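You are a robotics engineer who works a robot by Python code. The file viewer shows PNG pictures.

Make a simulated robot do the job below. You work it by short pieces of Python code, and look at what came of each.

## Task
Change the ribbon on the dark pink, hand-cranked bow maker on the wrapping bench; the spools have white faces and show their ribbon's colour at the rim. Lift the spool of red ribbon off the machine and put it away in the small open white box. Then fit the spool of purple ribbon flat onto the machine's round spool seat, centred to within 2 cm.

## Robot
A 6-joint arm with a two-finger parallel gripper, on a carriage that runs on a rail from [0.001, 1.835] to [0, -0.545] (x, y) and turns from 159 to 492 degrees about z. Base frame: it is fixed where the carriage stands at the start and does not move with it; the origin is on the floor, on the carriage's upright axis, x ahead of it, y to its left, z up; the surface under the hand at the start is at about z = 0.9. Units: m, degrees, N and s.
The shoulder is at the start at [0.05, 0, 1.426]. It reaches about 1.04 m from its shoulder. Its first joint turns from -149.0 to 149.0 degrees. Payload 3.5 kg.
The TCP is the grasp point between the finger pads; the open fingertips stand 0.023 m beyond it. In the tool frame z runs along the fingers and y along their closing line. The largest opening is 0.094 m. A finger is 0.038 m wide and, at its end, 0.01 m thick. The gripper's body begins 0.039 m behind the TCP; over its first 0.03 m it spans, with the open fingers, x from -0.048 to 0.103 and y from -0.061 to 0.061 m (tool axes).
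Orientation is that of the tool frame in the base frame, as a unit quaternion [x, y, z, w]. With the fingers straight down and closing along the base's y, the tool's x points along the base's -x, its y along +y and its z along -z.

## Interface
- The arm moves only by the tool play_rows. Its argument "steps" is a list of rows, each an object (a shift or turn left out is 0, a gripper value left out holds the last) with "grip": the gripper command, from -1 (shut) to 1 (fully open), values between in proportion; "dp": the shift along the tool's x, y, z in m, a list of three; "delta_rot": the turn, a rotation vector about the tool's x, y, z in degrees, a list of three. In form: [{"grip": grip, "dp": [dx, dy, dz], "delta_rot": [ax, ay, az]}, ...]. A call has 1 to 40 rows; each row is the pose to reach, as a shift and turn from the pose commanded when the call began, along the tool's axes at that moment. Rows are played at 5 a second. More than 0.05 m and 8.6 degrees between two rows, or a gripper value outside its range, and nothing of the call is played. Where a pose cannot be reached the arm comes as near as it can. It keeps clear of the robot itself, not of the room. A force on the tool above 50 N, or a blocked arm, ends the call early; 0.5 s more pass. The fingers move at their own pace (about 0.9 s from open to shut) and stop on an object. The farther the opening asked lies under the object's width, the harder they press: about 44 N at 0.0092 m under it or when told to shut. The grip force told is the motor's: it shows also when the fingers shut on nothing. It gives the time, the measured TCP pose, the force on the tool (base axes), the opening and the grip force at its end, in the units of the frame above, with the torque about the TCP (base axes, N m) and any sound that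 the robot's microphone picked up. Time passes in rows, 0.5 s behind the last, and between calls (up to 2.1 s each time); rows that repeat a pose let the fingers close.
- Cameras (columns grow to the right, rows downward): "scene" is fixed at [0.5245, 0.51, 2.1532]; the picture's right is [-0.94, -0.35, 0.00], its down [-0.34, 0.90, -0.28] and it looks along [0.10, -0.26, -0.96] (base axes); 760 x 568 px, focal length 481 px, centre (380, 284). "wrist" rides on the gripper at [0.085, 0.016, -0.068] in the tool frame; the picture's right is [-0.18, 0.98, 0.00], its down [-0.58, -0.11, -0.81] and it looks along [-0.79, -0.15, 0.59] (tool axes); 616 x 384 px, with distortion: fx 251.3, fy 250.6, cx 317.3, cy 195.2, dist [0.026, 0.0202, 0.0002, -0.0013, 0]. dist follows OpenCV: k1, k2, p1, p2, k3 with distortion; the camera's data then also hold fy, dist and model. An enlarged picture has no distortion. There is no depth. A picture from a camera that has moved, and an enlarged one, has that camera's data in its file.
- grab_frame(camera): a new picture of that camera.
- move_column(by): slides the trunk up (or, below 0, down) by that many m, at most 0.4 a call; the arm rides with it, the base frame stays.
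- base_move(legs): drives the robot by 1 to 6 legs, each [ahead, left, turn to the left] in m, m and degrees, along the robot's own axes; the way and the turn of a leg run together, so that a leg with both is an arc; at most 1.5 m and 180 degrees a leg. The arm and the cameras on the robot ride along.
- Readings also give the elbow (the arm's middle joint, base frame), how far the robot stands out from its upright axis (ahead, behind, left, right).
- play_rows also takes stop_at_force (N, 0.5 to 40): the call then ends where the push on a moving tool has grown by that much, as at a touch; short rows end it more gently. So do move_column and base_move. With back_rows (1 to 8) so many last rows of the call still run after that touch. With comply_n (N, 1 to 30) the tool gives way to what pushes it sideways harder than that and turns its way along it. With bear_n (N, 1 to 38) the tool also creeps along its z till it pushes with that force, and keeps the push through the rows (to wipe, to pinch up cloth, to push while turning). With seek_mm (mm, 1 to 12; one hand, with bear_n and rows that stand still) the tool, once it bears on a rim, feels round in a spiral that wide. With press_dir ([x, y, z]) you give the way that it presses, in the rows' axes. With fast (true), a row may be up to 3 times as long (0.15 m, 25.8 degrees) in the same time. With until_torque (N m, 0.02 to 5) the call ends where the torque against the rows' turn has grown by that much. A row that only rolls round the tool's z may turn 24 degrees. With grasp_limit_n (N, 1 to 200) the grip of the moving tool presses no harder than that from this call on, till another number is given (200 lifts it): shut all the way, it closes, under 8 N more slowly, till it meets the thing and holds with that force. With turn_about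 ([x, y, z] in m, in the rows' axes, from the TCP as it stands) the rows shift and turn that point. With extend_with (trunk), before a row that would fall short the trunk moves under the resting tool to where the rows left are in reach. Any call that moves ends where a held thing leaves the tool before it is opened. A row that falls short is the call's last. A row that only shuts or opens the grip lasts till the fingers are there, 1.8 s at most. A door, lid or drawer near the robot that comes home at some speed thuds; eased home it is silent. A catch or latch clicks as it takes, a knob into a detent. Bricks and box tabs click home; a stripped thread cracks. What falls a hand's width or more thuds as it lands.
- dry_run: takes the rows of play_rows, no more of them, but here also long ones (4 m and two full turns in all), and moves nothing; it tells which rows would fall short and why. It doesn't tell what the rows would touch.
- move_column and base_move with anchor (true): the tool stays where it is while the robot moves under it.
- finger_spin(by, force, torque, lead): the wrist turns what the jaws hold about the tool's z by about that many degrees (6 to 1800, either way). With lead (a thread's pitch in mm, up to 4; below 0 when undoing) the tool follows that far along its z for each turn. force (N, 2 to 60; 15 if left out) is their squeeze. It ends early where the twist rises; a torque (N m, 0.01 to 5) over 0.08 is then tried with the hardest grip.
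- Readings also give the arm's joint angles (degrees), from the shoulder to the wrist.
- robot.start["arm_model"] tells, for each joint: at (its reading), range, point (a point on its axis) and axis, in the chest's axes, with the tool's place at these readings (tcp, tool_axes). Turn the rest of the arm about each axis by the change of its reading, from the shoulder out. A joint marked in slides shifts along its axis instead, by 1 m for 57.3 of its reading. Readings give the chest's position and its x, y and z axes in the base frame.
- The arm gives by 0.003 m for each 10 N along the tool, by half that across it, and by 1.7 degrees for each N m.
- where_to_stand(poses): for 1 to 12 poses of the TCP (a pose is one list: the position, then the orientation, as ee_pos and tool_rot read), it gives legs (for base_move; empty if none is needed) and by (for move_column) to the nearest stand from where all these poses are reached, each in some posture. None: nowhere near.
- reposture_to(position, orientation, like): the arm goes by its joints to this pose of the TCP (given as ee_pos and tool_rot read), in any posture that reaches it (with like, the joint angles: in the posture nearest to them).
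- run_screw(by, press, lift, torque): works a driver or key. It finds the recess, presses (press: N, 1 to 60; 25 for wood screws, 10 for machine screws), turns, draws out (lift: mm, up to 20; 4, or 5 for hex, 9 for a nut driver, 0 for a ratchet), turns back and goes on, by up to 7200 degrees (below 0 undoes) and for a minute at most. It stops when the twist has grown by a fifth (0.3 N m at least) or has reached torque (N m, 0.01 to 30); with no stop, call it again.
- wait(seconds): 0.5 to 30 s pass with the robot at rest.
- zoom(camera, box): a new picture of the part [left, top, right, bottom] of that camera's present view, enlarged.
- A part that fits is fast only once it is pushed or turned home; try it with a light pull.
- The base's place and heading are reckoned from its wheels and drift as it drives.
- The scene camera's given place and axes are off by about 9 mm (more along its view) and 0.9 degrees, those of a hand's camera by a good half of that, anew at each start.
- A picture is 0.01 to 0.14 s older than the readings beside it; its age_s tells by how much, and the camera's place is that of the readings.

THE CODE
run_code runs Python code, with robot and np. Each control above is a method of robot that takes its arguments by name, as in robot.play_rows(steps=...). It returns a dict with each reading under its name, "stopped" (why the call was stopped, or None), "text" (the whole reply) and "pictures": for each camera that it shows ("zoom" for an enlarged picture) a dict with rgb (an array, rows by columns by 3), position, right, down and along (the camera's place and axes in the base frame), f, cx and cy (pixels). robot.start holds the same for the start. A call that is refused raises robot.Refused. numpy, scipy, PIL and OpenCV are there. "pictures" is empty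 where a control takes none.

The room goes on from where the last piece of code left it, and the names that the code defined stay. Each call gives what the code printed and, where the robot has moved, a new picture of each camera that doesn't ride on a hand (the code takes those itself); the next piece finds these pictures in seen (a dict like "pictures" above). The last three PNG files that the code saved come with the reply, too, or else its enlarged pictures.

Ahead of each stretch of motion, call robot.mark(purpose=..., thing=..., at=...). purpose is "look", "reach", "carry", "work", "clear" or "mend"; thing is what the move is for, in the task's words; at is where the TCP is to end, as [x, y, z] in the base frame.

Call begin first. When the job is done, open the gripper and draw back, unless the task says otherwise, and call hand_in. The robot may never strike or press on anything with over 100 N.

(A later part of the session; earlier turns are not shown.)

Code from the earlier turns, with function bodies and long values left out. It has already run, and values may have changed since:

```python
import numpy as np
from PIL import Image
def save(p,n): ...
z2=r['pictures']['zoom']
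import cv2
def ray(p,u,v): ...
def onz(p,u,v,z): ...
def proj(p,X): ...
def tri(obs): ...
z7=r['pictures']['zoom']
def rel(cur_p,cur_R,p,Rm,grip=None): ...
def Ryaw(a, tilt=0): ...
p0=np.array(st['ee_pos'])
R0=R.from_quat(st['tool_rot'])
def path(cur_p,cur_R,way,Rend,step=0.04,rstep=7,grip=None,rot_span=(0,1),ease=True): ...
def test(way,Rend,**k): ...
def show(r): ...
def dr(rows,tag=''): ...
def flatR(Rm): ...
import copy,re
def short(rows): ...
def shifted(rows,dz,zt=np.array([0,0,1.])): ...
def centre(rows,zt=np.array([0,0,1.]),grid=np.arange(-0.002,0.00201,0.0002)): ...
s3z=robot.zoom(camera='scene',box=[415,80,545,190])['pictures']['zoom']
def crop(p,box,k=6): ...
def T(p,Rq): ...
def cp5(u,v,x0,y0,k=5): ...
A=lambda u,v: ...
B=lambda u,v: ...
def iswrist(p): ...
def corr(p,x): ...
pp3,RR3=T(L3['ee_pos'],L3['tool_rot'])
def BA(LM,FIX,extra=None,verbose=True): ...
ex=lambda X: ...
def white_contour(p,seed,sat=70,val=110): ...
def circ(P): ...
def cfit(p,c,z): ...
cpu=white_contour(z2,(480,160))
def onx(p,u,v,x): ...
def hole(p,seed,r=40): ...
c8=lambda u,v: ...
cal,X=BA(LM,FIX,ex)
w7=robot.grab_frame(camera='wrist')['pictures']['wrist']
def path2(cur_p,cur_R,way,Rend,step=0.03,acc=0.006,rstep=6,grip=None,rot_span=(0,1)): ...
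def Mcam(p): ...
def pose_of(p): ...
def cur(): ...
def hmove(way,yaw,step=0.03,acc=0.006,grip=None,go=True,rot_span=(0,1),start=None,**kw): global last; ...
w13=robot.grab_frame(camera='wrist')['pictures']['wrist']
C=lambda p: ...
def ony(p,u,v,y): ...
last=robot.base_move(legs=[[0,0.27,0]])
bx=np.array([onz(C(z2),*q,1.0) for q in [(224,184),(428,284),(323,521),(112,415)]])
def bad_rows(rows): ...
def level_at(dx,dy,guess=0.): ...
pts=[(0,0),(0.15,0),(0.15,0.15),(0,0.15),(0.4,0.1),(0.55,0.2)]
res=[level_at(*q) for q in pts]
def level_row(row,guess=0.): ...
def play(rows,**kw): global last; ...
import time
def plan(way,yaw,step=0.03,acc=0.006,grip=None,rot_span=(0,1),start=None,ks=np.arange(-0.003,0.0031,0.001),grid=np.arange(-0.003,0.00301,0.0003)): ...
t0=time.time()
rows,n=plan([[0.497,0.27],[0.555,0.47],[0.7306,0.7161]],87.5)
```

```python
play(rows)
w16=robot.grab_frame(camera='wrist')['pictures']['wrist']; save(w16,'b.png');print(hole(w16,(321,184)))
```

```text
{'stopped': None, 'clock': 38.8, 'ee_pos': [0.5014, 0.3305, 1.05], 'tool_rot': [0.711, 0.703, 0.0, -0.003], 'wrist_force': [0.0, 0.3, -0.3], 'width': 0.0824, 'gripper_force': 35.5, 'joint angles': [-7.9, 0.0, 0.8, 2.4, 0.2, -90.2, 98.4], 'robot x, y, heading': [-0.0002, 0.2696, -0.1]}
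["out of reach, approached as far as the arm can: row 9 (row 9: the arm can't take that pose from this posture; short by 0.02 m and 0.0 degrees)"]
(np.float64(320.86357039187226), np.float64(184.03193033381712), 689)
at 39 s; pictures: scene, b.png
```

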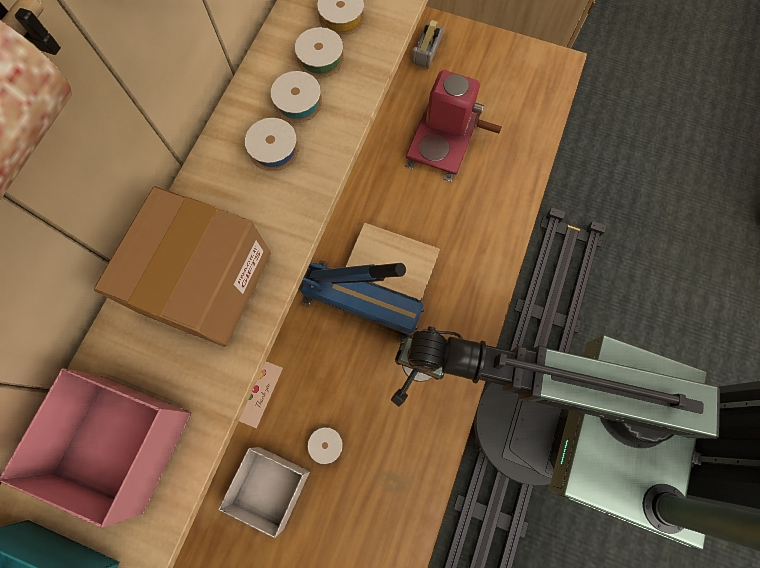

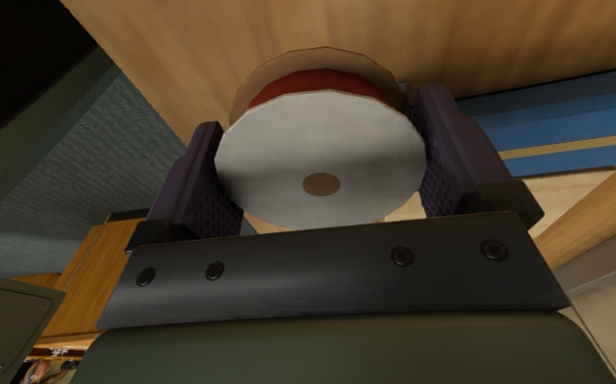

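```python
def like_for(x,y,yaw):
    bx_,by_,_=last['robot x, y, heading'];dx,dy=x-0.05,y-by_
    j1=-np.degrees(np.arctan2(dy,dx));S=(np.hypot(dx,dy)-0.4002)*57.3
    return [float(v) for v in (j1,0,S/2-0.8,S/2+0.8,0,-90,180-yaw-j1)]
def repo(x,y,yaw,z=None):
    global last
    if z is None: z=(cur()[0][2]+last['ee_pos'][2])/2
    print('to',x,y,z,np.round(like_for(x,y,yaw),1))
    last=robot.reposture_to(position=[float(x),float(y),float(z)],orientation=[float(v) for v in Ryaw(yaw).as_quat()],like=like_for(x,y,yaw))
    print(last['text'])
robot.mark(purpose='carry',thing='spool of red ribbon',at=[0.731,0.716,0.928])
try: repo(0.7306,0.7161,87.5)
except robot.Refused as e: print('refused',e)
w17=robot.grab_frame(camera='wrist')['pictures']['wrist']; save(w17,'b.png')
```

```text
to 0.7306 0.7161 1.0498265903142654 [-33.3   0.   11.1  12.7   0.  -90.  125.8]
clock: 41.1
ee_pos: [0.731, 0.7153, 1.0497]
tool_rot: [0.722, 0.692, 0.0, -0.001]
wrist_force: [0.3, -0.7, -0.6]
moment: [-0.01, 0.0, -0.04]
width: 0.0824
gripper_force: 35.3
joint angles: [-33.4, 0.0, 11.2, 12.6, 0.1, -90.0, 125.7]
elbow: [0.6491, 0.6588, 1.2197]
trunk travel left (down, up): [-0.747, 0.223]
robot x, y, heading: [-0.0002, 0.2697, -0.1]
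stands out: [0.786, 0.287, 1.777, 1.023]
chest position: [0.0012, 0.2686, 1.2218]
chest axes: [[1.0, -0.0016, -0.0001], [0.0016, 1.0, 0.0], [0.0001, 0.0, 1.0]]
at 41 s; pictures: scene, b.png
```

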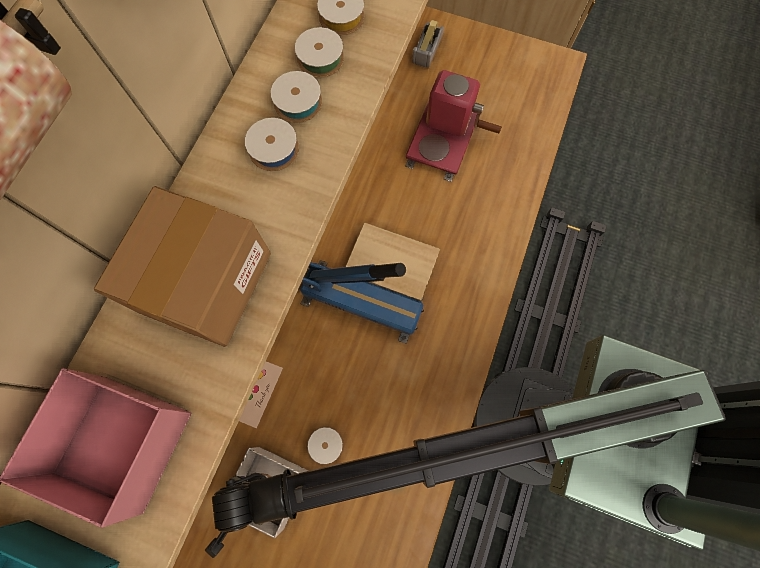

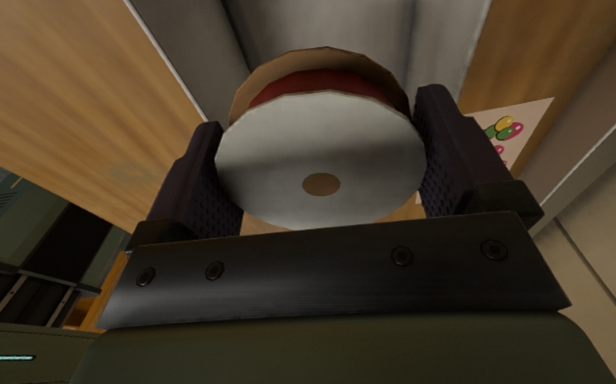

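```python
w17=robot.grab_frame(camera='wrist')['pictures']['wrist'];p17,R17=pose_of(w17);print(p17,hole(w17,(321,184)))
def overlay(p,polys,k=2,name='a.png'):
    im=cv2.resize(np.asarray(p['rgb']).astype('uint8'),None,fx=k,fy=k,interpolation=cv2.INTER_CUBIC);q=C(p)
    for P,col in polys:
        P=np.array(P)
        for i in range(len(P)):
            for t in np.linspace(0,1,25):
                Q=P[i]*(1-t)+P[(i+1)%len(P)]*t
                d=Q-q['position']
                if d@q['along']<0.45*np.linalg.norm(d): continue
                u=(proj(q,Q)+.5)*k-.5;cv2.circle(im,(int(round(u[0])),int(round(u[1]))),1,col,-1)
    Image.fromarray(im).save(name)
bb=bx.copy();bb[:,2]=0.9
overlay(w17,[(bx,(0,255,0)),(bb,(0,255,255))])
s17=robot.zoom(camera='scene',box=[195,430,345,568])['pictures']['zoom']; save(s17,'b.png')
print('card',proj(C(w17),X['card']))
```

```text
[0.7312 0.7147 1.0504] (np.float64(320.8992700729927), np.float64(184.04233576642335), 685)
card [425.4826 123.4341]
at 41 s; pictures: a.png, b.png
```

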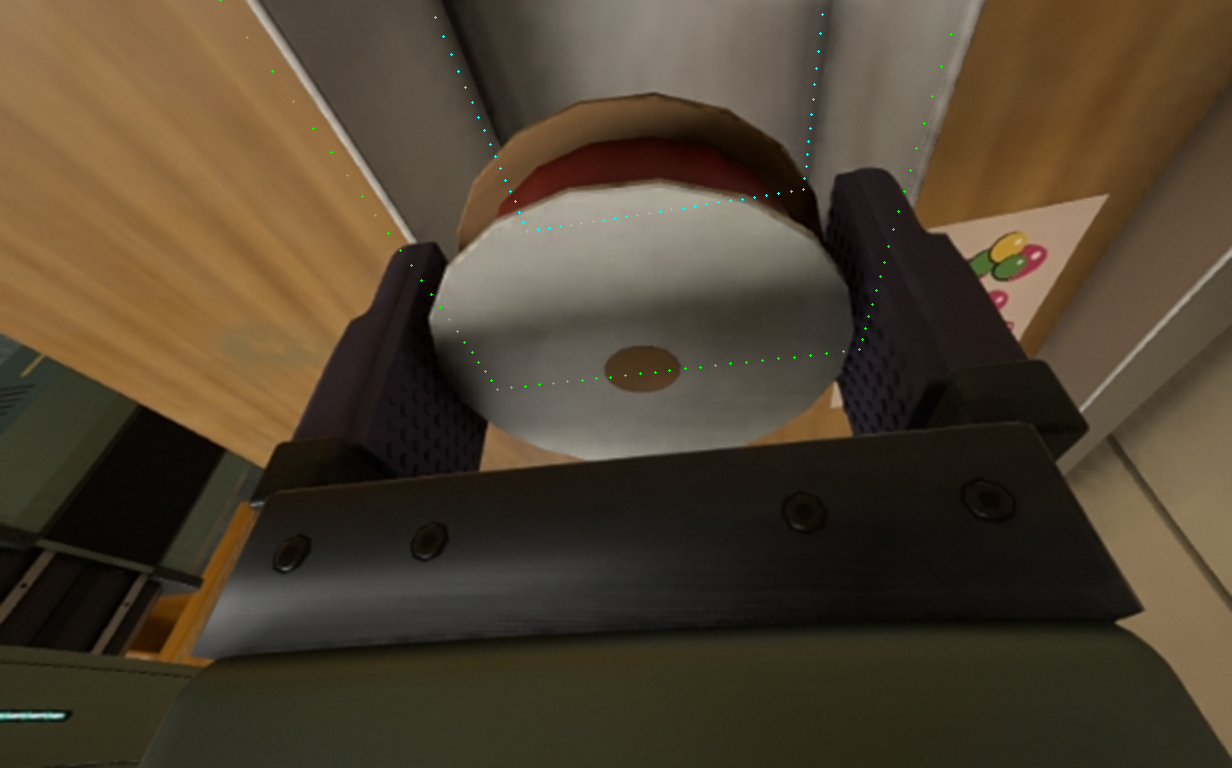

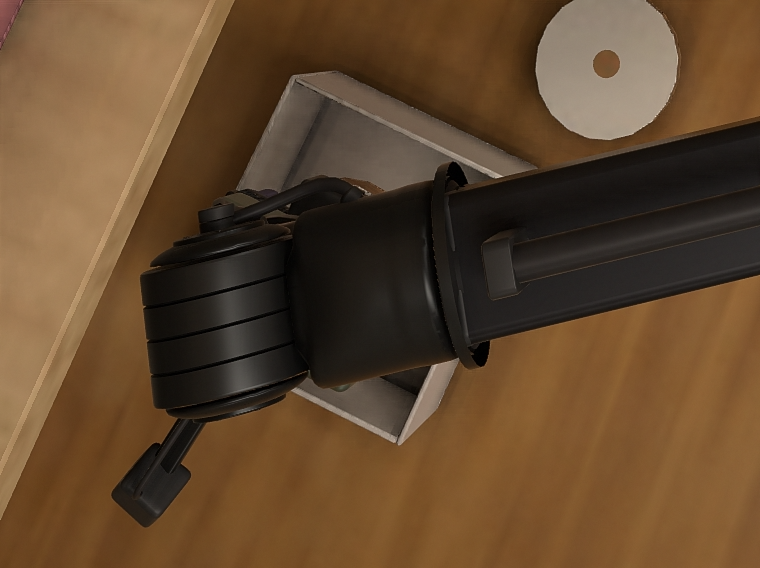

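```python
h2=lambda u,v:((u+.5)/2-.5,(v+.5)/2-.5)
for z in (0.995,1.0,1.005):
    Lw=np.array([R17.inv().apply(onz(C(w17),*h2(*q),z)-p17) for q in [(252,0),(330,115),(410,236)]])
    Rw=np.array([R17.inv().apply(onz(C(w17),*h2(*q),z)-p17) for q in [(975,0),(945,100),(915,200)]])
    print(z,Lw[:,:2].round(4).tolist(),Rw[:,:2].round(4).tolist(),'w',Rw[:,1].mean()-Lw[:,1].mean(),'mid',(Rw[:,1].mean()+Lw[:,1].mean())/2)
print('floor',[R17.inv().apply(onz(C(w17),*h2(*q),.903)-p17)[:2] for q in [(445,0),(497,140),(829,0),(812,175)]])
print('card corner',onz(C(w17),*h2(833,407),.901),X['card'])
# stalk: intersect with tool plane y=0.016*(x/0.085) approx, from scene views
def tool_tri(obs):
    A_=np.zeros((3,3));b=np.zeros(3)
    for p,(pp,RR),u,v in obs:
        q=C(p);d=RR.inv().apply(ray(q,u,v));d/=np.linalg.norm(d);o=RR.inv().apply(q['position']-pp);M=np.eye(3)-np.outer(d,d);A_+=M;b+=M@o
    return np.linalg.solve(A_,b)
P0=(p0,R0);P3=(pp3,RR3)
print('cube centre',tool_tri([(z7,P0,556,448),(s3z,P3,222,502),(s17,(p17,R17),150,485)]))
print('stalk end at cube',tool_tri([(z7,P0,525,425),(s3z,P3,240,475),(s17,(p17,R17),163,465)]))
for u,v in [(315,345),(280,405),(243,470)]:
    q=C(s3z);d=RR3.inv().apply(ray(q,u,v));o=RR3.inv().apply(q['position']-pp3);print([np.round(o+d*(zt-o[2])/d[2],4) for zt in (-0.08,-0.09,-0.1,-0.11)])
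```

```text
0.995 [[0.0569, -0.0667], [0.036, -0.0667], [0.0024, -0.0669]] [[0.032, 0.0726], [0.0137, 0.0731], [-0.012, 0.0736]] w 0.13986193046690748 mid 0.0031723781854526498
1.0 [[0.0579, -0.0635], [0.0378, -0.0635], [0.0057, -0.0636]] [[0.034, 0.0701], [0.0164, 0.0707], [-0.0082, 0.0711]] w 0.1341638858732212 mid 0.0035530132355540284
1.005 [[0.0589, -0.0603], [0.0397, -0.0603], [0.0089, -0.0604]] [[0.0361, 0.0677], [0.0192, 0.0682], [-0.0044, 0.0686]] w 0.12846584127953506 mid 0.0039336482856554104
floor [array([ 0.0292, -0.0619]), array([-0.0187, -0.0639]), array([0.0054, 0.0687]), array([-0.0596,  0.0703])]
card corner [0.8266 0.4495 0.901 ] [0.8219 0.6046 0.9015]
cube centre [ 0.0984  0.017  -0.081 ]
stalk end at cube [ 0.0873  0.0144 -0.0848]
[array([ 0.0209,  0.007 , -0.08  ]), array([ 0.0278,  0.0065, -0.09  ]), array([ 0.0347,  0.0061, -0.1   ]), array([ 0.0416,  0.0056, -0.11  ])]
[array([ 0.0503,  0.0111, -0.08  ]), array([ 0.0568,  0.0106, -0.09  ]), array([ 0.0633,  0.0101, -0.1   ]), array([ 0.0699,  0.0096, -0.11  ])]
[array([ 0.0814,  0.0153, -0.08  ]), array([ 0.0875,  0.0147, -0.09  ]), array([ 0.0937,  0.0142, -0.1   ]), array([ 0.0998,  0.0136, -0.11  ])]
at 41 s; pictures: none, as the robot has not moved
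```

```python
play([{'dp':[0.003,0.002,0]},{'dp':[0.005,0.0035,0]}])
last=robot.move_column(by=-0.07); show(last)
```

```text
{'stopped': None, 'clock': 41.8, 'ee_pos': [0.7354, 0.7223, 1.0495], 'tool_rot': [0.722, 0.692, -0.001, 0.0], 'wrist_force': [0.2, -0.5, -0.3], 'width': 0.0824, 'gripper_force': 34.8, 'joint angles': [-33.6, 0.0, 11.4, 12.7, 0.1, -90.0, 125.9], 'robot x, y, heading': [-0.0002, 0.2697, -0.1]}
[]
{'stopped': None, 'clock': 43.1, 'ee_pos': [0.7342, 0.72, 0.9805], 'tool_rot': [0.722, 0.692, 0.0, -0.001], 'wrist_force': [0.4, 0.7, -0.3], 'width': 0.0824, 'gripper_force': 35.3, 'joint angles': [-33.6, 0.0, 11.4, 12.7, 0.1, -90.0, 125.9], 'robot x, y, heading': [-0.0002, 0.2697, -0.1]}
at 43 s; pictures: scene
```

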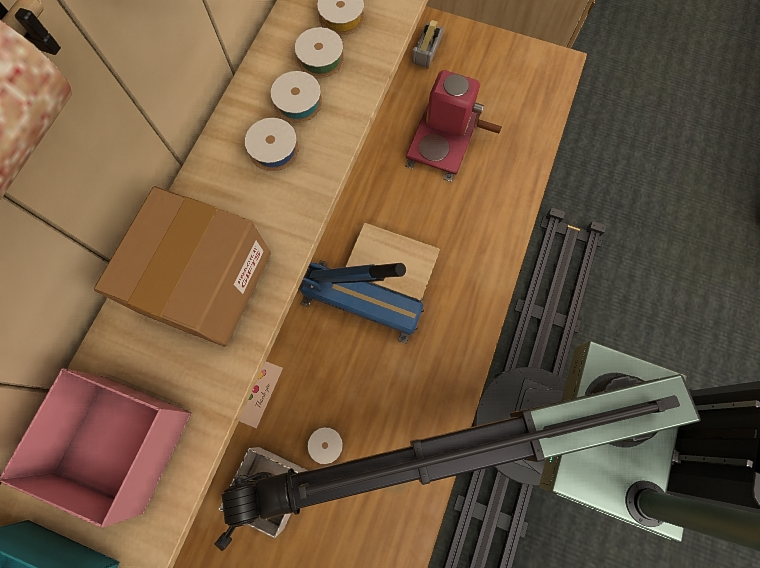

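```python
w18=robot.grab_frame(camera='wrist')['pictures']['wrist'];p18,R18=pose_of(w18);print(p18,hole(w18,(321,184)))
bx2=bx+[0.0035,0,-0.001];bb=bx2.copy();bb[:,2]=0.903
overlay(w18,[(bx2,(0,255,0)),(bb,(0,255,255))])
s18=robot.zoom(camera='scene',box=[195,430,345,568])['pictures']['zoom']; save(s18,'b.png')
```

```text
[0.736  0.7209 0.9817] (np.float64(320.95487627365355), np.float64(184.018922852984), 687)
at 43 s; pictures: a.png, b.png
```

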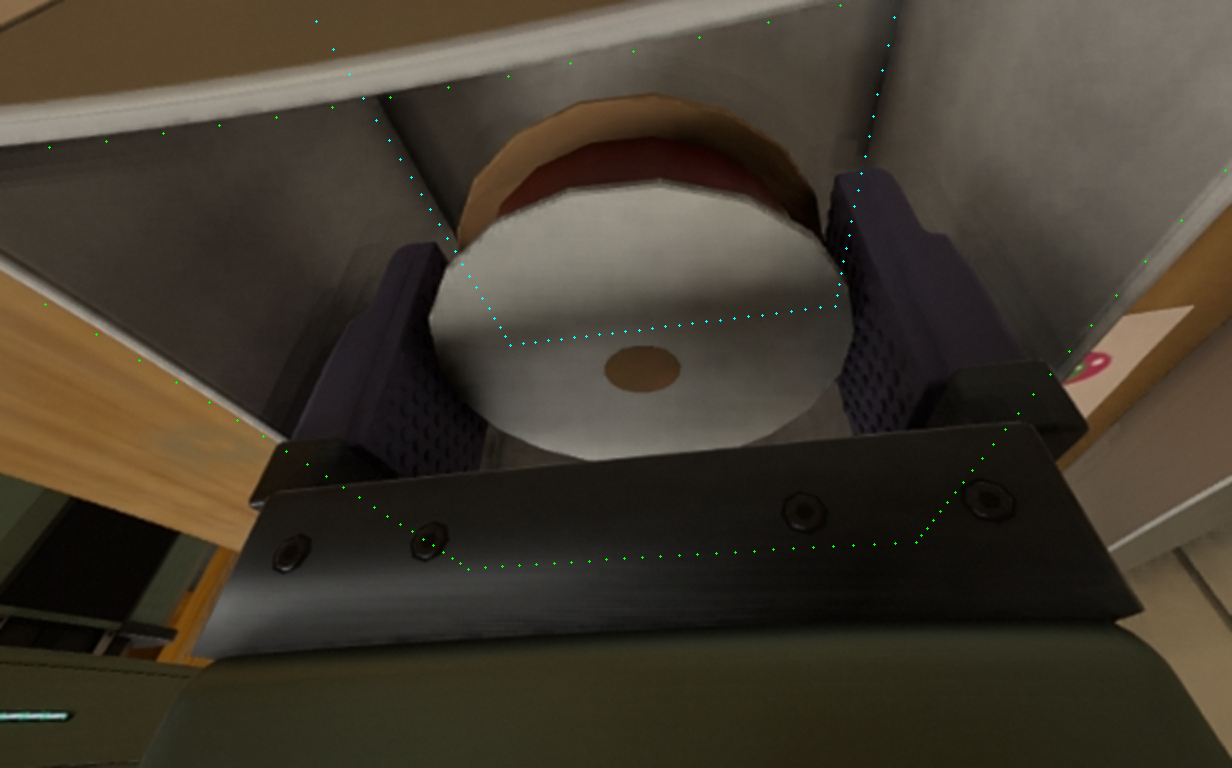

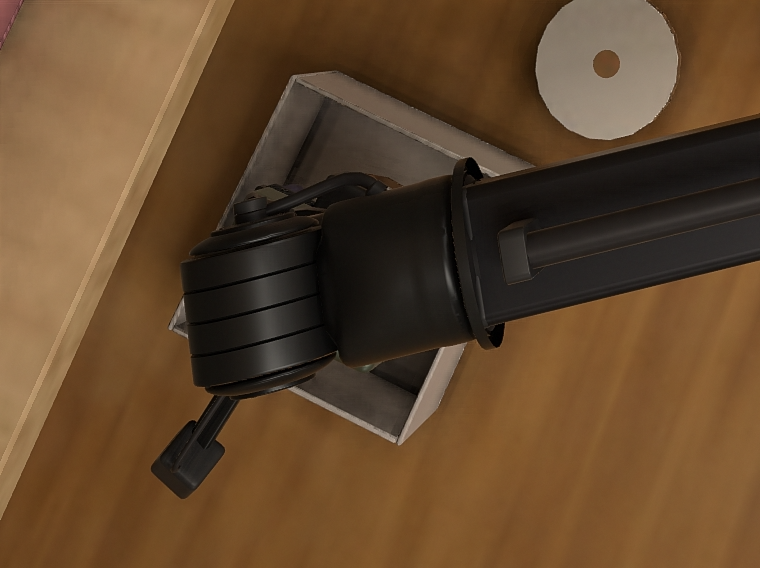

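```python
last=robot.move_column(by=-0.052,stop_at_force=3); print(last['text'])
w19=robot.grab_frame(camera='wrist')['pictures']['wrist']; save(w19,'a.png')
s19=robot.zoom(camera='scene',box=[195,430,345,568])['pictures']['zoom']; save(s19,'b.png')
```

```text
clock: 46.8
ee_pos: [0.7341, 0.7213, 0.9279]
tool_rot: [0.722, 0.692, 0.0, -0.001]
wrist_force: [-0.4, 0.3, 0.4]
moment: [0.02, 0.02, 0.0]
width: 0.0824
gripper_force: 34.7
joint angles: [-33.6, 0.0, 11.4, 12.7, 0.1, -90.0, 125.9]
elbow: [0.6508, 0.6659, 1.0994]
trunk travel left (down, up): [-0.625, 0.345]
robot x, y, heading: [-0.0002, 0.2697, -0.1]
stands out: [0.789, 0.287, 1.777, 1.023]
chest position: [-0.0004, 0.2683, 1.1003]
chest axes: [[1.0, -0.0016, 0.0], [0.0016, 1.0, 0.0], [0.0, 0.0, 1.0]]
at 47 s; pictures: scene, a.png, b.png
```

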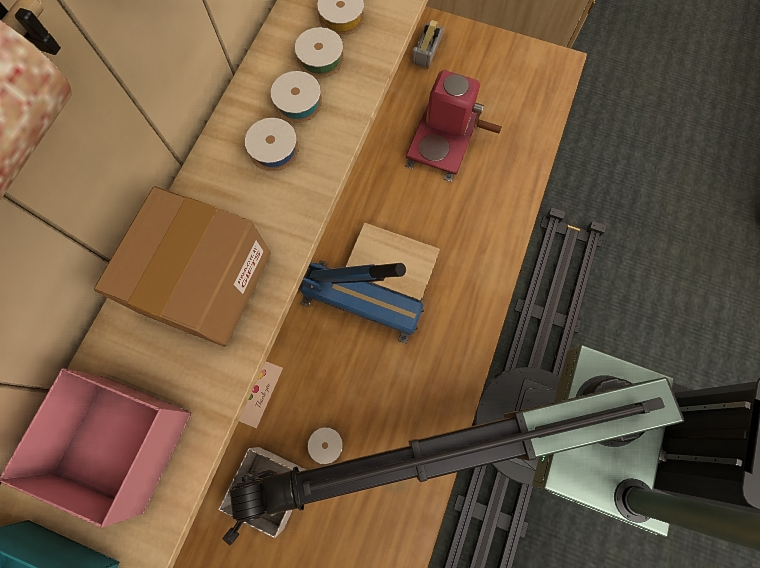

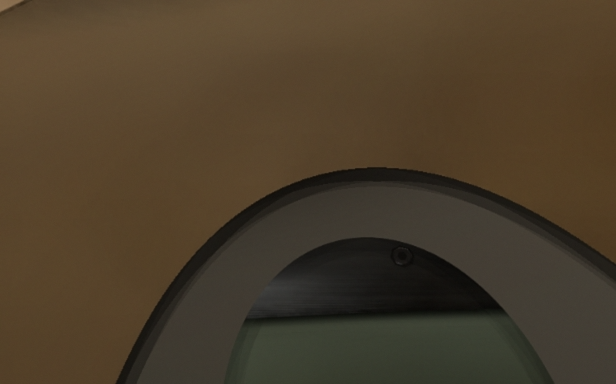

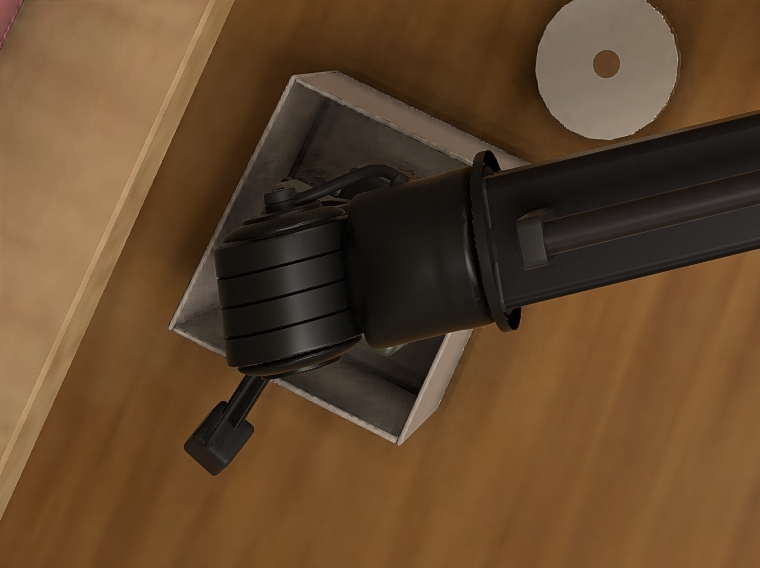

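```python
robot.mark(purpose='clear',thing='spool of red ribbon',at=[0.734,0.721,1.045])
play([{'grip':0.92}])
if last['width']>0.087:
    last=robot.move_column(by=0.117); show(last)
w20=robot.grab_frame(camera='wrist')['pictures']['wrist']; save(w20,'a.png')
```

```text
{'stopped': None, 'clock': 47.6, 'ee_pos': [0.7339, 0.7194, 0.928], 'tool_rot': [0.722, 0.692, 0.0, -0.001], 'wrist_force': [-0.7, 0.6, 0.0], 'width': 0.0907, 'gripper_force': 0.1, 'joint angles': [-33.6, 0.0, 11.4, 12.7, 0.1, -90.0, 125.8], 'robot x, y, heading': [-0.0002, 0.2697, -0.1]}
[]
{'stopped': None, 'clock': 49.3, 'ee_pos': [0.7339, 0.721, 1.0457], 'tool_rot': [0.722, 0.692, 0.0, -0.001], 'wrist_force': [-0.3, 0.7, 0.3], 'width': 0.0907, 'gripper_force': 0.0, 'joint angles': [-33.6, 0.0, 11.4, 12.7, 0.1, -90.0, 125.8], 'robot x, y, heading': [-0.0002, 0.2697, -0.1]}
at 49 s; pictures: scene, a.png
```

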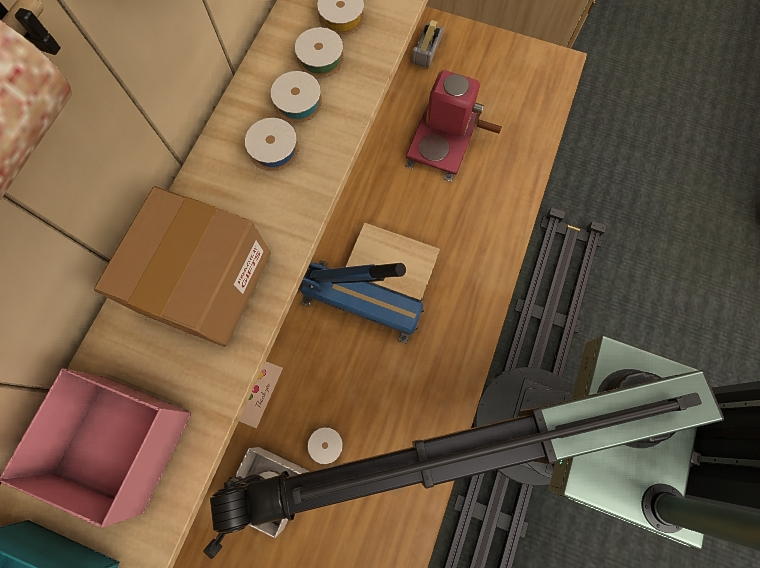

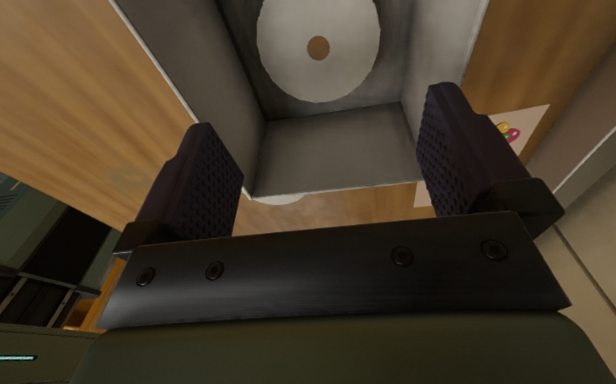

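```python
w20=robot.grab_frame(camera='wrist')['pictures']['wrist']
print('box near corners',onz(C(w20),251,197,.999),onz(C(w20),419,180,.999),bx[:2])
pu=cfit(z2,cpu,0.926)[0];print(pu)
tgt=np.array([pu[0]+0.003,pu[1]+0.001])
robot.mark(purpose='reach',thing='spool of purple ribbon',at=[float(tgt[0]),float(tgt[1]),0.924])
try: repo(tgt[0],tgt[1],117)
except robot.Refused as e: print('refused',e)
```

```text
box near corners [0.6643 0.6556 0.999 ] [0.7912 0.6473 0.999 ] [[0.796  0.6442 1.    ]
 [0.6599 0.6514 1.    ]]
[0.645  0.5805 0.0415]
to 0.6479556924822731 0.5814761152081919 1.0464939576639782 [-27.5   0.    7.1   8.7   0.  -90.   90.5]
clock: 50.5
ee_pos: [0.6477, 0.581, 1.0454]
tool_rot: [0.523, 0.852, 0.0, 0.002]
wrist_force: [-0.5, -1.0, 0.1]
moment: [-0.03, 0.0, 0.0]
width: 0.0907
gripper_force: 0.1
joint angles: [-27.8, 0.0, 7.2, 8.5, -0.1, -90.0, 90.8]
elbow: [0.5599, 0.5364, 1.2174]
trunk travel left (down, up): [-0.742, 0.228]
robot x, y, heading: [-0.0002, 0.2697, -0.1]
stands out: [0.709, 0.287, 1.777, 1.023]
chest position: [0.0003, 0.269, 1.2171]
chest axes: [[1.0, -0.0015, 0.0], [0.0015, 1.0, 0.0], [0.0, 0.0, 1.0]]
at 51 s; pictures: scene
```

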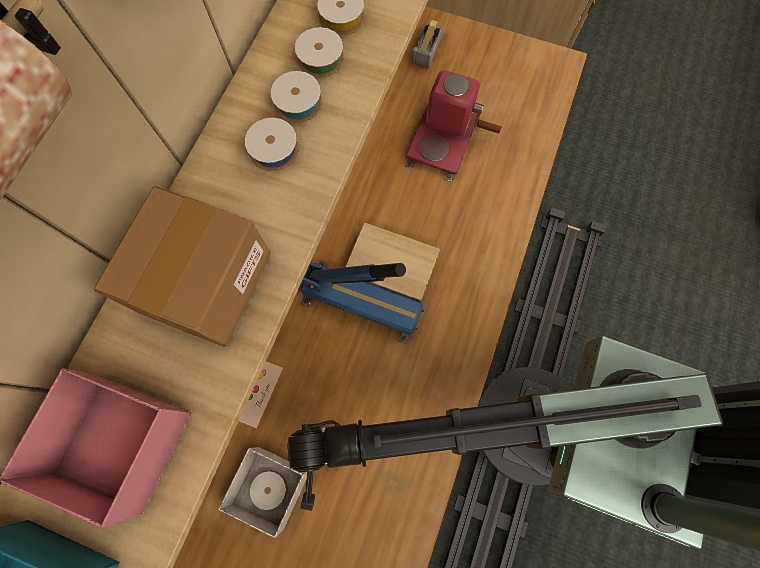

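```python
w21=robot.grab_frame(camera='wrist')['pictures']['wrist']; save(w21,'a.png')
p21,R21=pose_of(w21);print(p21)
h=hole(w21,tuple(np.round(proj(C(w21),[*tgt,0.928])).astype(int)));print(h)
for z in (0.924,0.928,0.932):
    P=onz(C(w21),h[0],h[1],z);print(P,R21.inv().apply(P-p21))
save(robot.zoom(camera='wrist',box=[230,0,410,115])['pictures']['zoom'],'b.png')
```

```text
[0.6472 0.5817 1.0457]
(np.float64(316.5292682926829), np.float64(47.53658536585366), 410)
[0.6463 0.5805 0.924 ] [-0.0004 -0.0015  0.1217]
[0.6458 0.5822 0.928 ] [ 0.0013 -0.0012  0.1177]
[0.6453 0.5839 0.932 ] [ 0.0031 -0.0009  0.1137]
at 51 s; pictures: a.png, b.png
```

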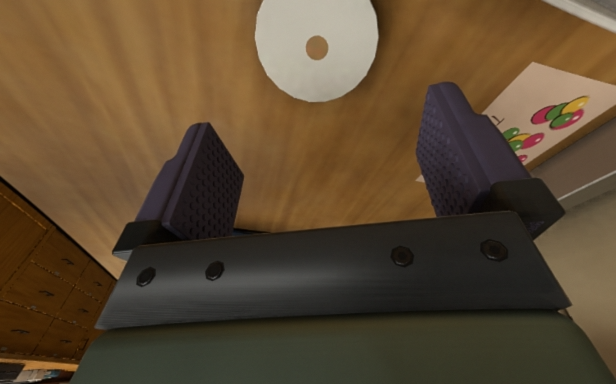

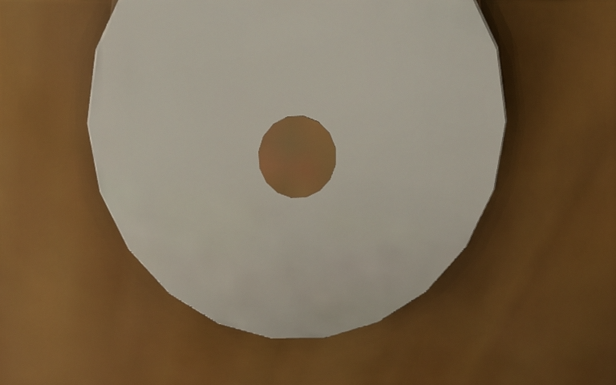

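```python
play([{'grip':1,'dp':[0.0005,-0.0012,0]}])
last=robot.move_column(by=-0.087); show(last)
```

```text
{'stopped': None, 'clock': 51.3, 'ee_pos': [0.647, 0.5818, 1.0443], 'tool_rot': [0.522, 0.853, 0.0, 0.001], 'wrist_force': [-0.6, -0.4, -0.5], 'width': 0.0936, 'gripper_force': 0.1, 'joint angles': [-27.8, 0.0, 7.2, 8.5, -0.1, -89.9, 90.7], 'robot x, y, heading': [-0.0002, 0.2697, -0.1]}
[]
{'stopped': None, 'clock': 52.8, 'ee_pos': [0.6477, 0.5805, 0.9592], 'tool_rot': [0.522, 0.853, 0.0, 0.001], 'wrist_force': [-0.2, 1.0, -1.0], 'width': 0.0936, 'gripper_force': 0.0, 'joint angles': [-27.8, 0.0, 7.2, 8.5, -0.1, -89.9, 90.7], 'robot x, y, heading': [-0.0002, 0.2697, -0.1]}
at 53 s; pictures: scene
```

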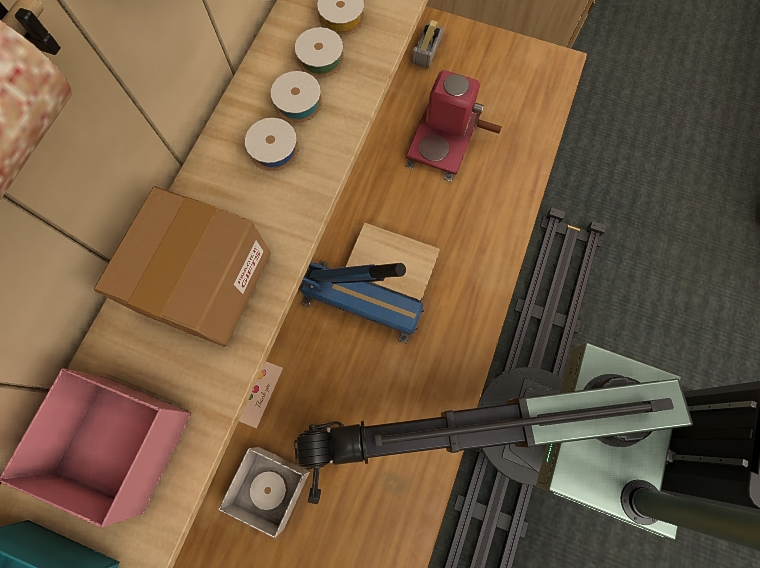

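```python
w22=robot.grab_frame(camera='wrist')['pictures']['wrist']; save(w22,'a.png')
p22,R22=pose_of(w22);print(p22)
h=hole(w22,tuple(np.round(proj(C(w22),[0.646,0.5815,0.927])).astype(int)));print(h)
for z in (0.924,0.928):
    P=onz(C(w22),h[0],h[1],z);print(P,R22.inv().apply(P-p22))
save(robot.zoom(camera='wrist',box=[220,0,420,125])['pictures']['zoom'],'b.png')
save(robot.zoom(camera='scene',box=[250,405,370,525])['pictures']['zoom'],'c.png')
```

```text
[0.648  0.5797 0.9601]
(np.float64(320.19), np.float64(129.525), 600)
[0.6487 0.5776 0.924 ] [-0.0021 -0.0004  0.0361]
[0.6476 0.5807 0.928 ] [0.0011 0.0001 0.0321]
at 53 s; pictures: a.png, b.png, c.png
```

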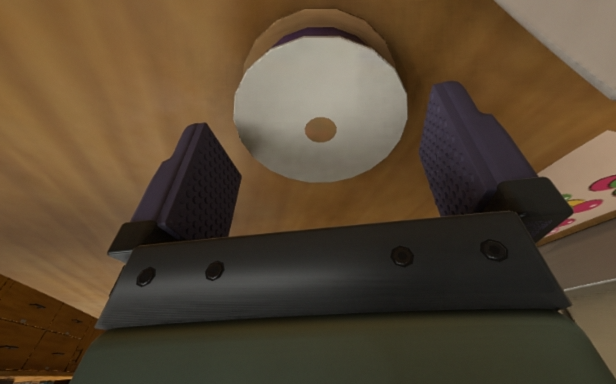

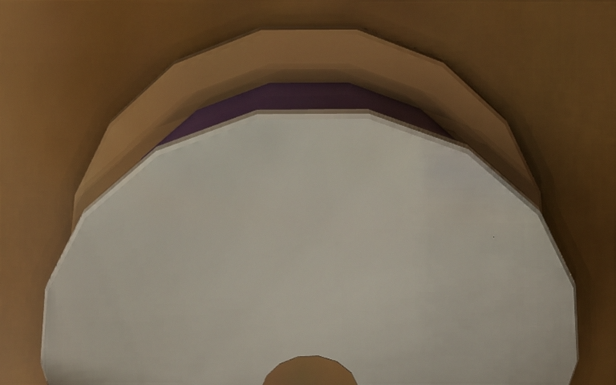

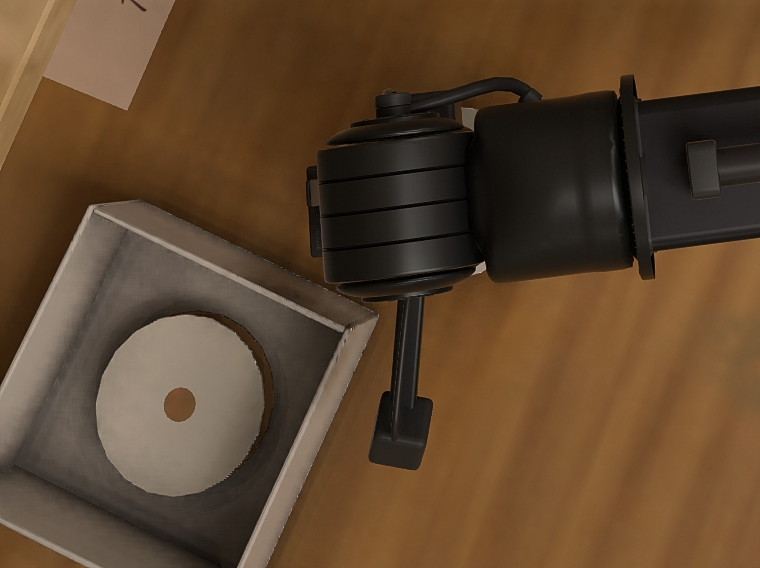

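```python
tr=last['trunk travel left (down, up)'];print(tr)
by=float(tr[0]+0.6212);print(by)
last=robot.move_column(by=by,stop_at_force=3); show(last);print(last['trunk travel left (down, up)'])
if last['stopped'] is None and abs(last['wrist_force'][2])<3:
    play([{'grip':-1}],grasp_limit_n=38)
    w23=robot.grab_frame(camera='wrist')['pictures']['wrist']; save(w23,'a.png');print(hole(w23,(321,184)))
    if 0.078<last['width']<0.085:
        robot.mark(purpose='carry',thing='spool of purple ribbon',at=[0.671,-0.297,0.948])
        last=robot.move_column(by=0.085); show(last)
        w24=robot.grab_frame(camera='wrist')['pictures']['wrist']; save(w24,'b.png');print(hole(w24,(321,184)))
```

```text
[-0.655, 0.315]
-0.03380000000000005
{'stopped': None, 'clock': 55.4, 'ee_pos': [0.6469, 0.5817, 0.9236], 'tool_rot': [0.522, 0.853, 0.0, 0.001], 'wrist_force': [0.6, -0.2, 0.5], 'width': 0.0936, 'gripper_force': 0.1, 'joint angles': [-27.8, 0.0, 7.2, 8.4, -0.1, -89.9, 90.7], 'robot x, y, heading': [-0.0002, 0.2697, -0.1]}
[-0.621, 0.349]
{'stopped': None, 'clock': 56.6, 'ee_pos': [0.6469, 0.5817, 0.9236], 'tool_rot': [0.522, 0.853, 0.0, 0.001], 'wrist_force': [0.5, -0.7, 0.4], 'width': 0.0826, 'gripper_force': 34.3, 'joint angles': [-27.8, 0.0, 7.2, 8.4, -0.1, -89.9, 90.8], 'robot x, y, heading': [-0.0002, 0.2697, -0.1]}
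[]
(np.float64(320.8673184357542), np.float64(183.4050279329609), 716)
{'stopped': None, 'clock': 57.9, 'ee_pos': [0.646, 0.5813, 1.0105], 'tool_rot': [0.522, 0.853, 0.0, 0.001], 'wrist_force': [-0.3, 0.2, -0.4], 'width': 0.0826, 'gripper_force': 34.3, 'joint angles': [-27.8, 0.0, 7.2, 8.5, -0.1, -89.9, 90.8], 'robot x, y, heading': [-0.0002, 0.2697, -0.1]}
(np.float64(320.8882681564246), np.float64(183.4259776536313), 716)
at 58 s; pictures: scene, a.png, b.png
```

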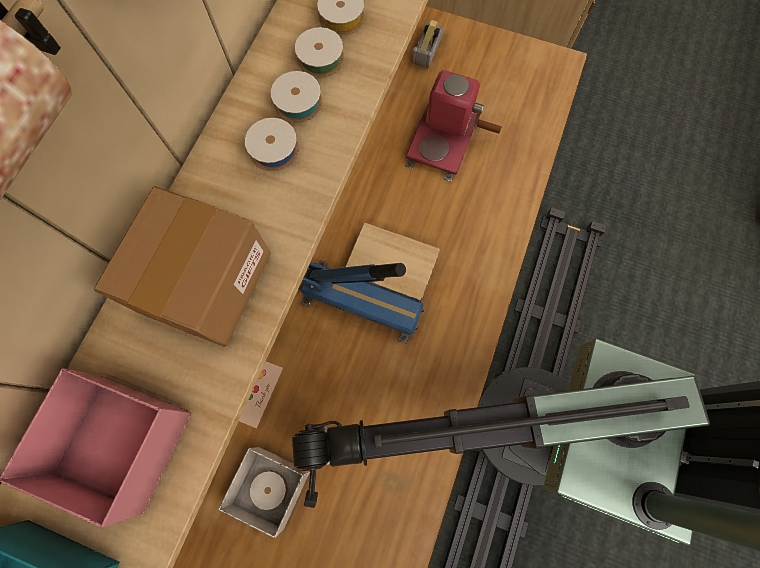

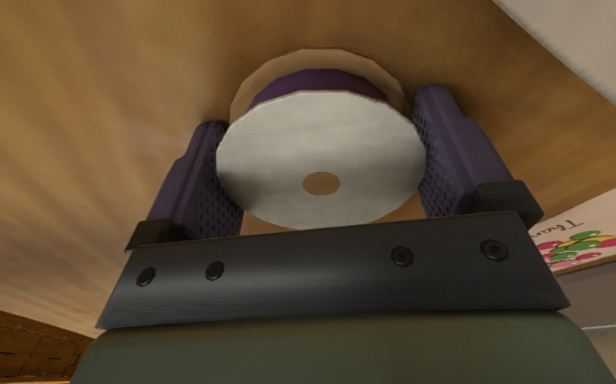

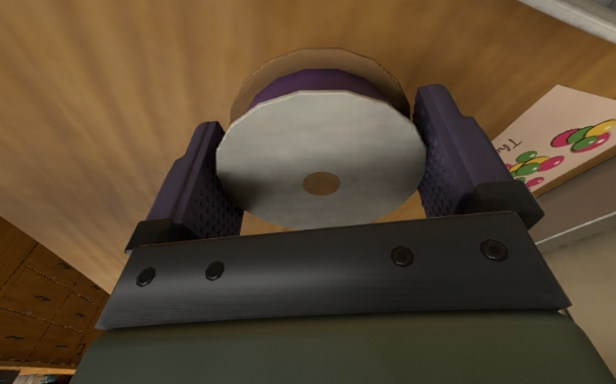

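```python
sz=robot.zoom(camera='scene',box=[395,110,485,190])['pictures']['zoom']; save(sz,'a.png')
# height of spool top in the tool frame: first grip (on the seat) against second (on the bench)
def top_edge(p):
    im=np.asarray(p['rgb']).astype('uint8');hsv=cv2.cvtColor(cv2.GaussianBlur(im,(3,3),0),cv2.COLOR_RGB2HSV)
    m=((hsv[...,1]<60)&(hsv[...,2]>105));pts=[]
    for u in range(250,396,6):
        col=np.nonzero(m[70:160,u])[0]
        if len(col): pts.append((u,70+col[0]-.5))
    return np.array(pts)
for p in (w7,w13,w23):
    pp,RR=pose_of(p);h=hole(p,(321,180));e=top_edge(p);out=[]
    for zt in np.arange(-0.012,0.0061,0.0005):
        c=onz(C(p),h[0],h[1],pp[2]-zt);E=np.array([onz(C(p),u,v,pp[2]-zt) for u,v in e]);out.append((abs(np.median(np.linalg.norm(E-c,axis=1))-0.0413),zt,RR.inv().apply(c-pp)))
    print(min(out,key=lambda t:t[0])[1:])
def clear(w):
    seg=[(np.radians(27.6),0.673),w,(np.arctan2(-0.297-0.27,0.621),0.841)];out=[]
    H=np.array([[0.82,0.206,0.98]])+np.linspace(0,1,60)[:,None]*np.array([[-0.222,0,0.285]]);H=np.vstack([H,H[:42]+[-0.022,0,-0.017]])
    for a,b in zip(seg[:-1],seg[1:]):
        t=np.linspace(0,1,100);an=a[0]+t*(b[0]-a[0]);r_=a[1]+t*(b[1]-a[1])
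        P=np.c_[0.05+r_*np.cos(an),0.27+r_*np.sin(an),np.full(100,1.181)]
        out.append(np.linalg.norm(P[:,None]-H[None],axis=2).min()-0.018-0.05)
    return np.round(out,3)
for an in (-3,-6,-9,-12): print(an,clear((np.radians(an),0.415)))
```

```text
(np.float64(0.0025000000000000126), array([-0.0005, -0.0003,  0.0025]))
(np.float64(-0.002499999999999992), array([ 0.0013, -0.    , -0.0025]))
(np.float64(-0.002499999999999992), array([ 0.0017, -0.    , -0.0025]))
-3 [0.079 0.03 ]
-6 [0.067 0.044]
-9 [0.056 0.058]
-12 [0.046 0.073]
at 58 s; pictures: a.png
```

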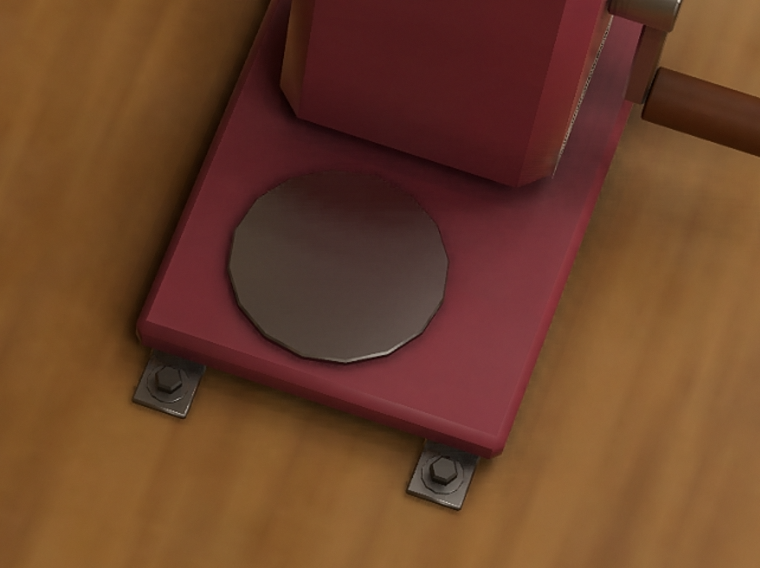

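```python
seat2=np.repeat([(229,265),(236,300),(262,335),(305,357),(345,361),(388,353),(421,330),(441,300),(448,262),(440,228),(415,196),(380,176),(340,170),(298,176),(262,196),(238,228)],3,0)
for z in (0.919,0.921,0.923): print(z,cfit(sz,seat2,z))
print('tower foot',onz(C(sz),298,117,.918),onz(C(sz),517,186,.918))
robot.mark(purpose='carry',thing='spool of purple ribbon',at=[0.671,-0.296,0.948])
a=np.radians(-9)
try:
    repo(0.05+0.415*np.cos(a),0.27+0.415*np.sin(a),104)
    if last['stopped'] is None and last['width']>0.08: repo(0.6705,-0.296,90)
except robot.Refused as e: print('refused',e)
```

```text
0.919 (array([ 0.6706, -0.2996,  0.0456]), np.float64(0.0005703951398603628))
0.921 (array([ 0.6704, -0.2982,  0.0455]), np.float64(0.0005694635297157237))
0.923 (array([ 0.6702, -0.2969,  0.0454]), np.float64(0.000568531938762346))
tower foot [ 0.7101 -0.3616  0.918 ] [ 0.6137 -0.3626  0.918 ]
to 0.45989066134698214 0.2050796970083042 1.0108503161353681 [  9.    0.   -0.4   1.2   0.  -90.   67. ]
clock: 59.9
ee_pos: [0.459, 0.2044, 1.0098]
tool_rot: [0.615, 0.789, -0.001, -0.001]
wrist_force: [-0.3, 0.1, -0.9]
moment: [0.0, 0.0, 0.0]
width: 0.0826
gripper_force: 34.3
joint angles: [8.8, 0.0, 0.1, 0.7, 0.1, -90.2, 66.9]
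elbow: [0.3606, 0.2167, 1.1817]
trunk travel left (down, up): [-0.706, 0.264]
robot x, y, heading: [-0.0002, 0.2697, -0.1]
stands out: [0.518, 0.287, 1.777, 1.023]
chest position: [0.0007, 0.2683, 1.1822]
chest axes: [[1.0, -0.0015, -0.0001], [0.0015, 1.0, 0.0], [0.0001, 0.0, 1.0]]
to 0.6705 -0.296 1.0095133792210567 [ 42.4   0.   11.8  13.4   0.  -90.   47.6]
clock: 61.7
ee_pos: [0.6709, -0.2957, 1.0099]
tool_rot: [0.707, 0.708, 0.0, 0.001]
wrist_force: [0.3, -0.3, 0.0]
moment: [0.0, -0.02, -0.04]
width: 0.0826
gripper_force: 34.2
joint angles: [42.2, 0.0, 12.3, 12.8, 0.0, -89.9, 47.6]
elbow: [0.5978, -0.2302, 1.1811]
trunk travel left (down, up): [-0.706, 0.264]
robot x, y, heading: [-0.0002, 0.2697, -0.1]
stands out: [0.727, 0.287, 1.777, 1.023]
chest position: [-0.0001, 0.2686, 1.1814]
chest axes: [[1.0, -0.0015, 0.0], [0.0015, 1.0, -0.0001], [0.0, 0.0001, 1.0]]
at 62 s; pictures: scene
```

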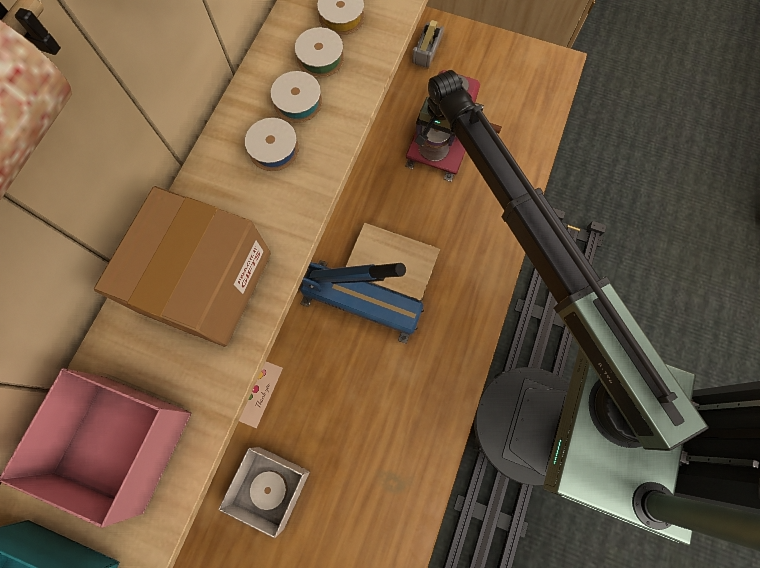

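```python
w25=robot.grab_frame(camera='wrist')['pictures']['wrist'];p25,R25=pose_of(w25);print(p25,hole(w25,(321,184)))
th=np.linspace(0,2*np.pi,12,endpoint=False)
ring=lambda c,r_,z:np.c_[c[0]+r_*np.cos(th),c[1]+r_*np.sin(th),np.full(len(th),z)]
overlay(w25,[(ring((0.6704,-0.298),0.046,0.9215),(0,255,0))])
s25=robot.zoom(camera='scene',box=[395,100,485,190])['pictures']['zoom']; 
overlay(s25,[(ring(p25+R25.apply([0.0017,0,0]),0.0415,p25[2]-0.025),(0,255,0))],k=1,name='b.png')
```

```text
[ 0.671  -0.2969  1.0095] (np.float64(321.17721518987344), np.float64(183.27285513361463), 711)
at 62 s; pictures: a.png, b.png
```

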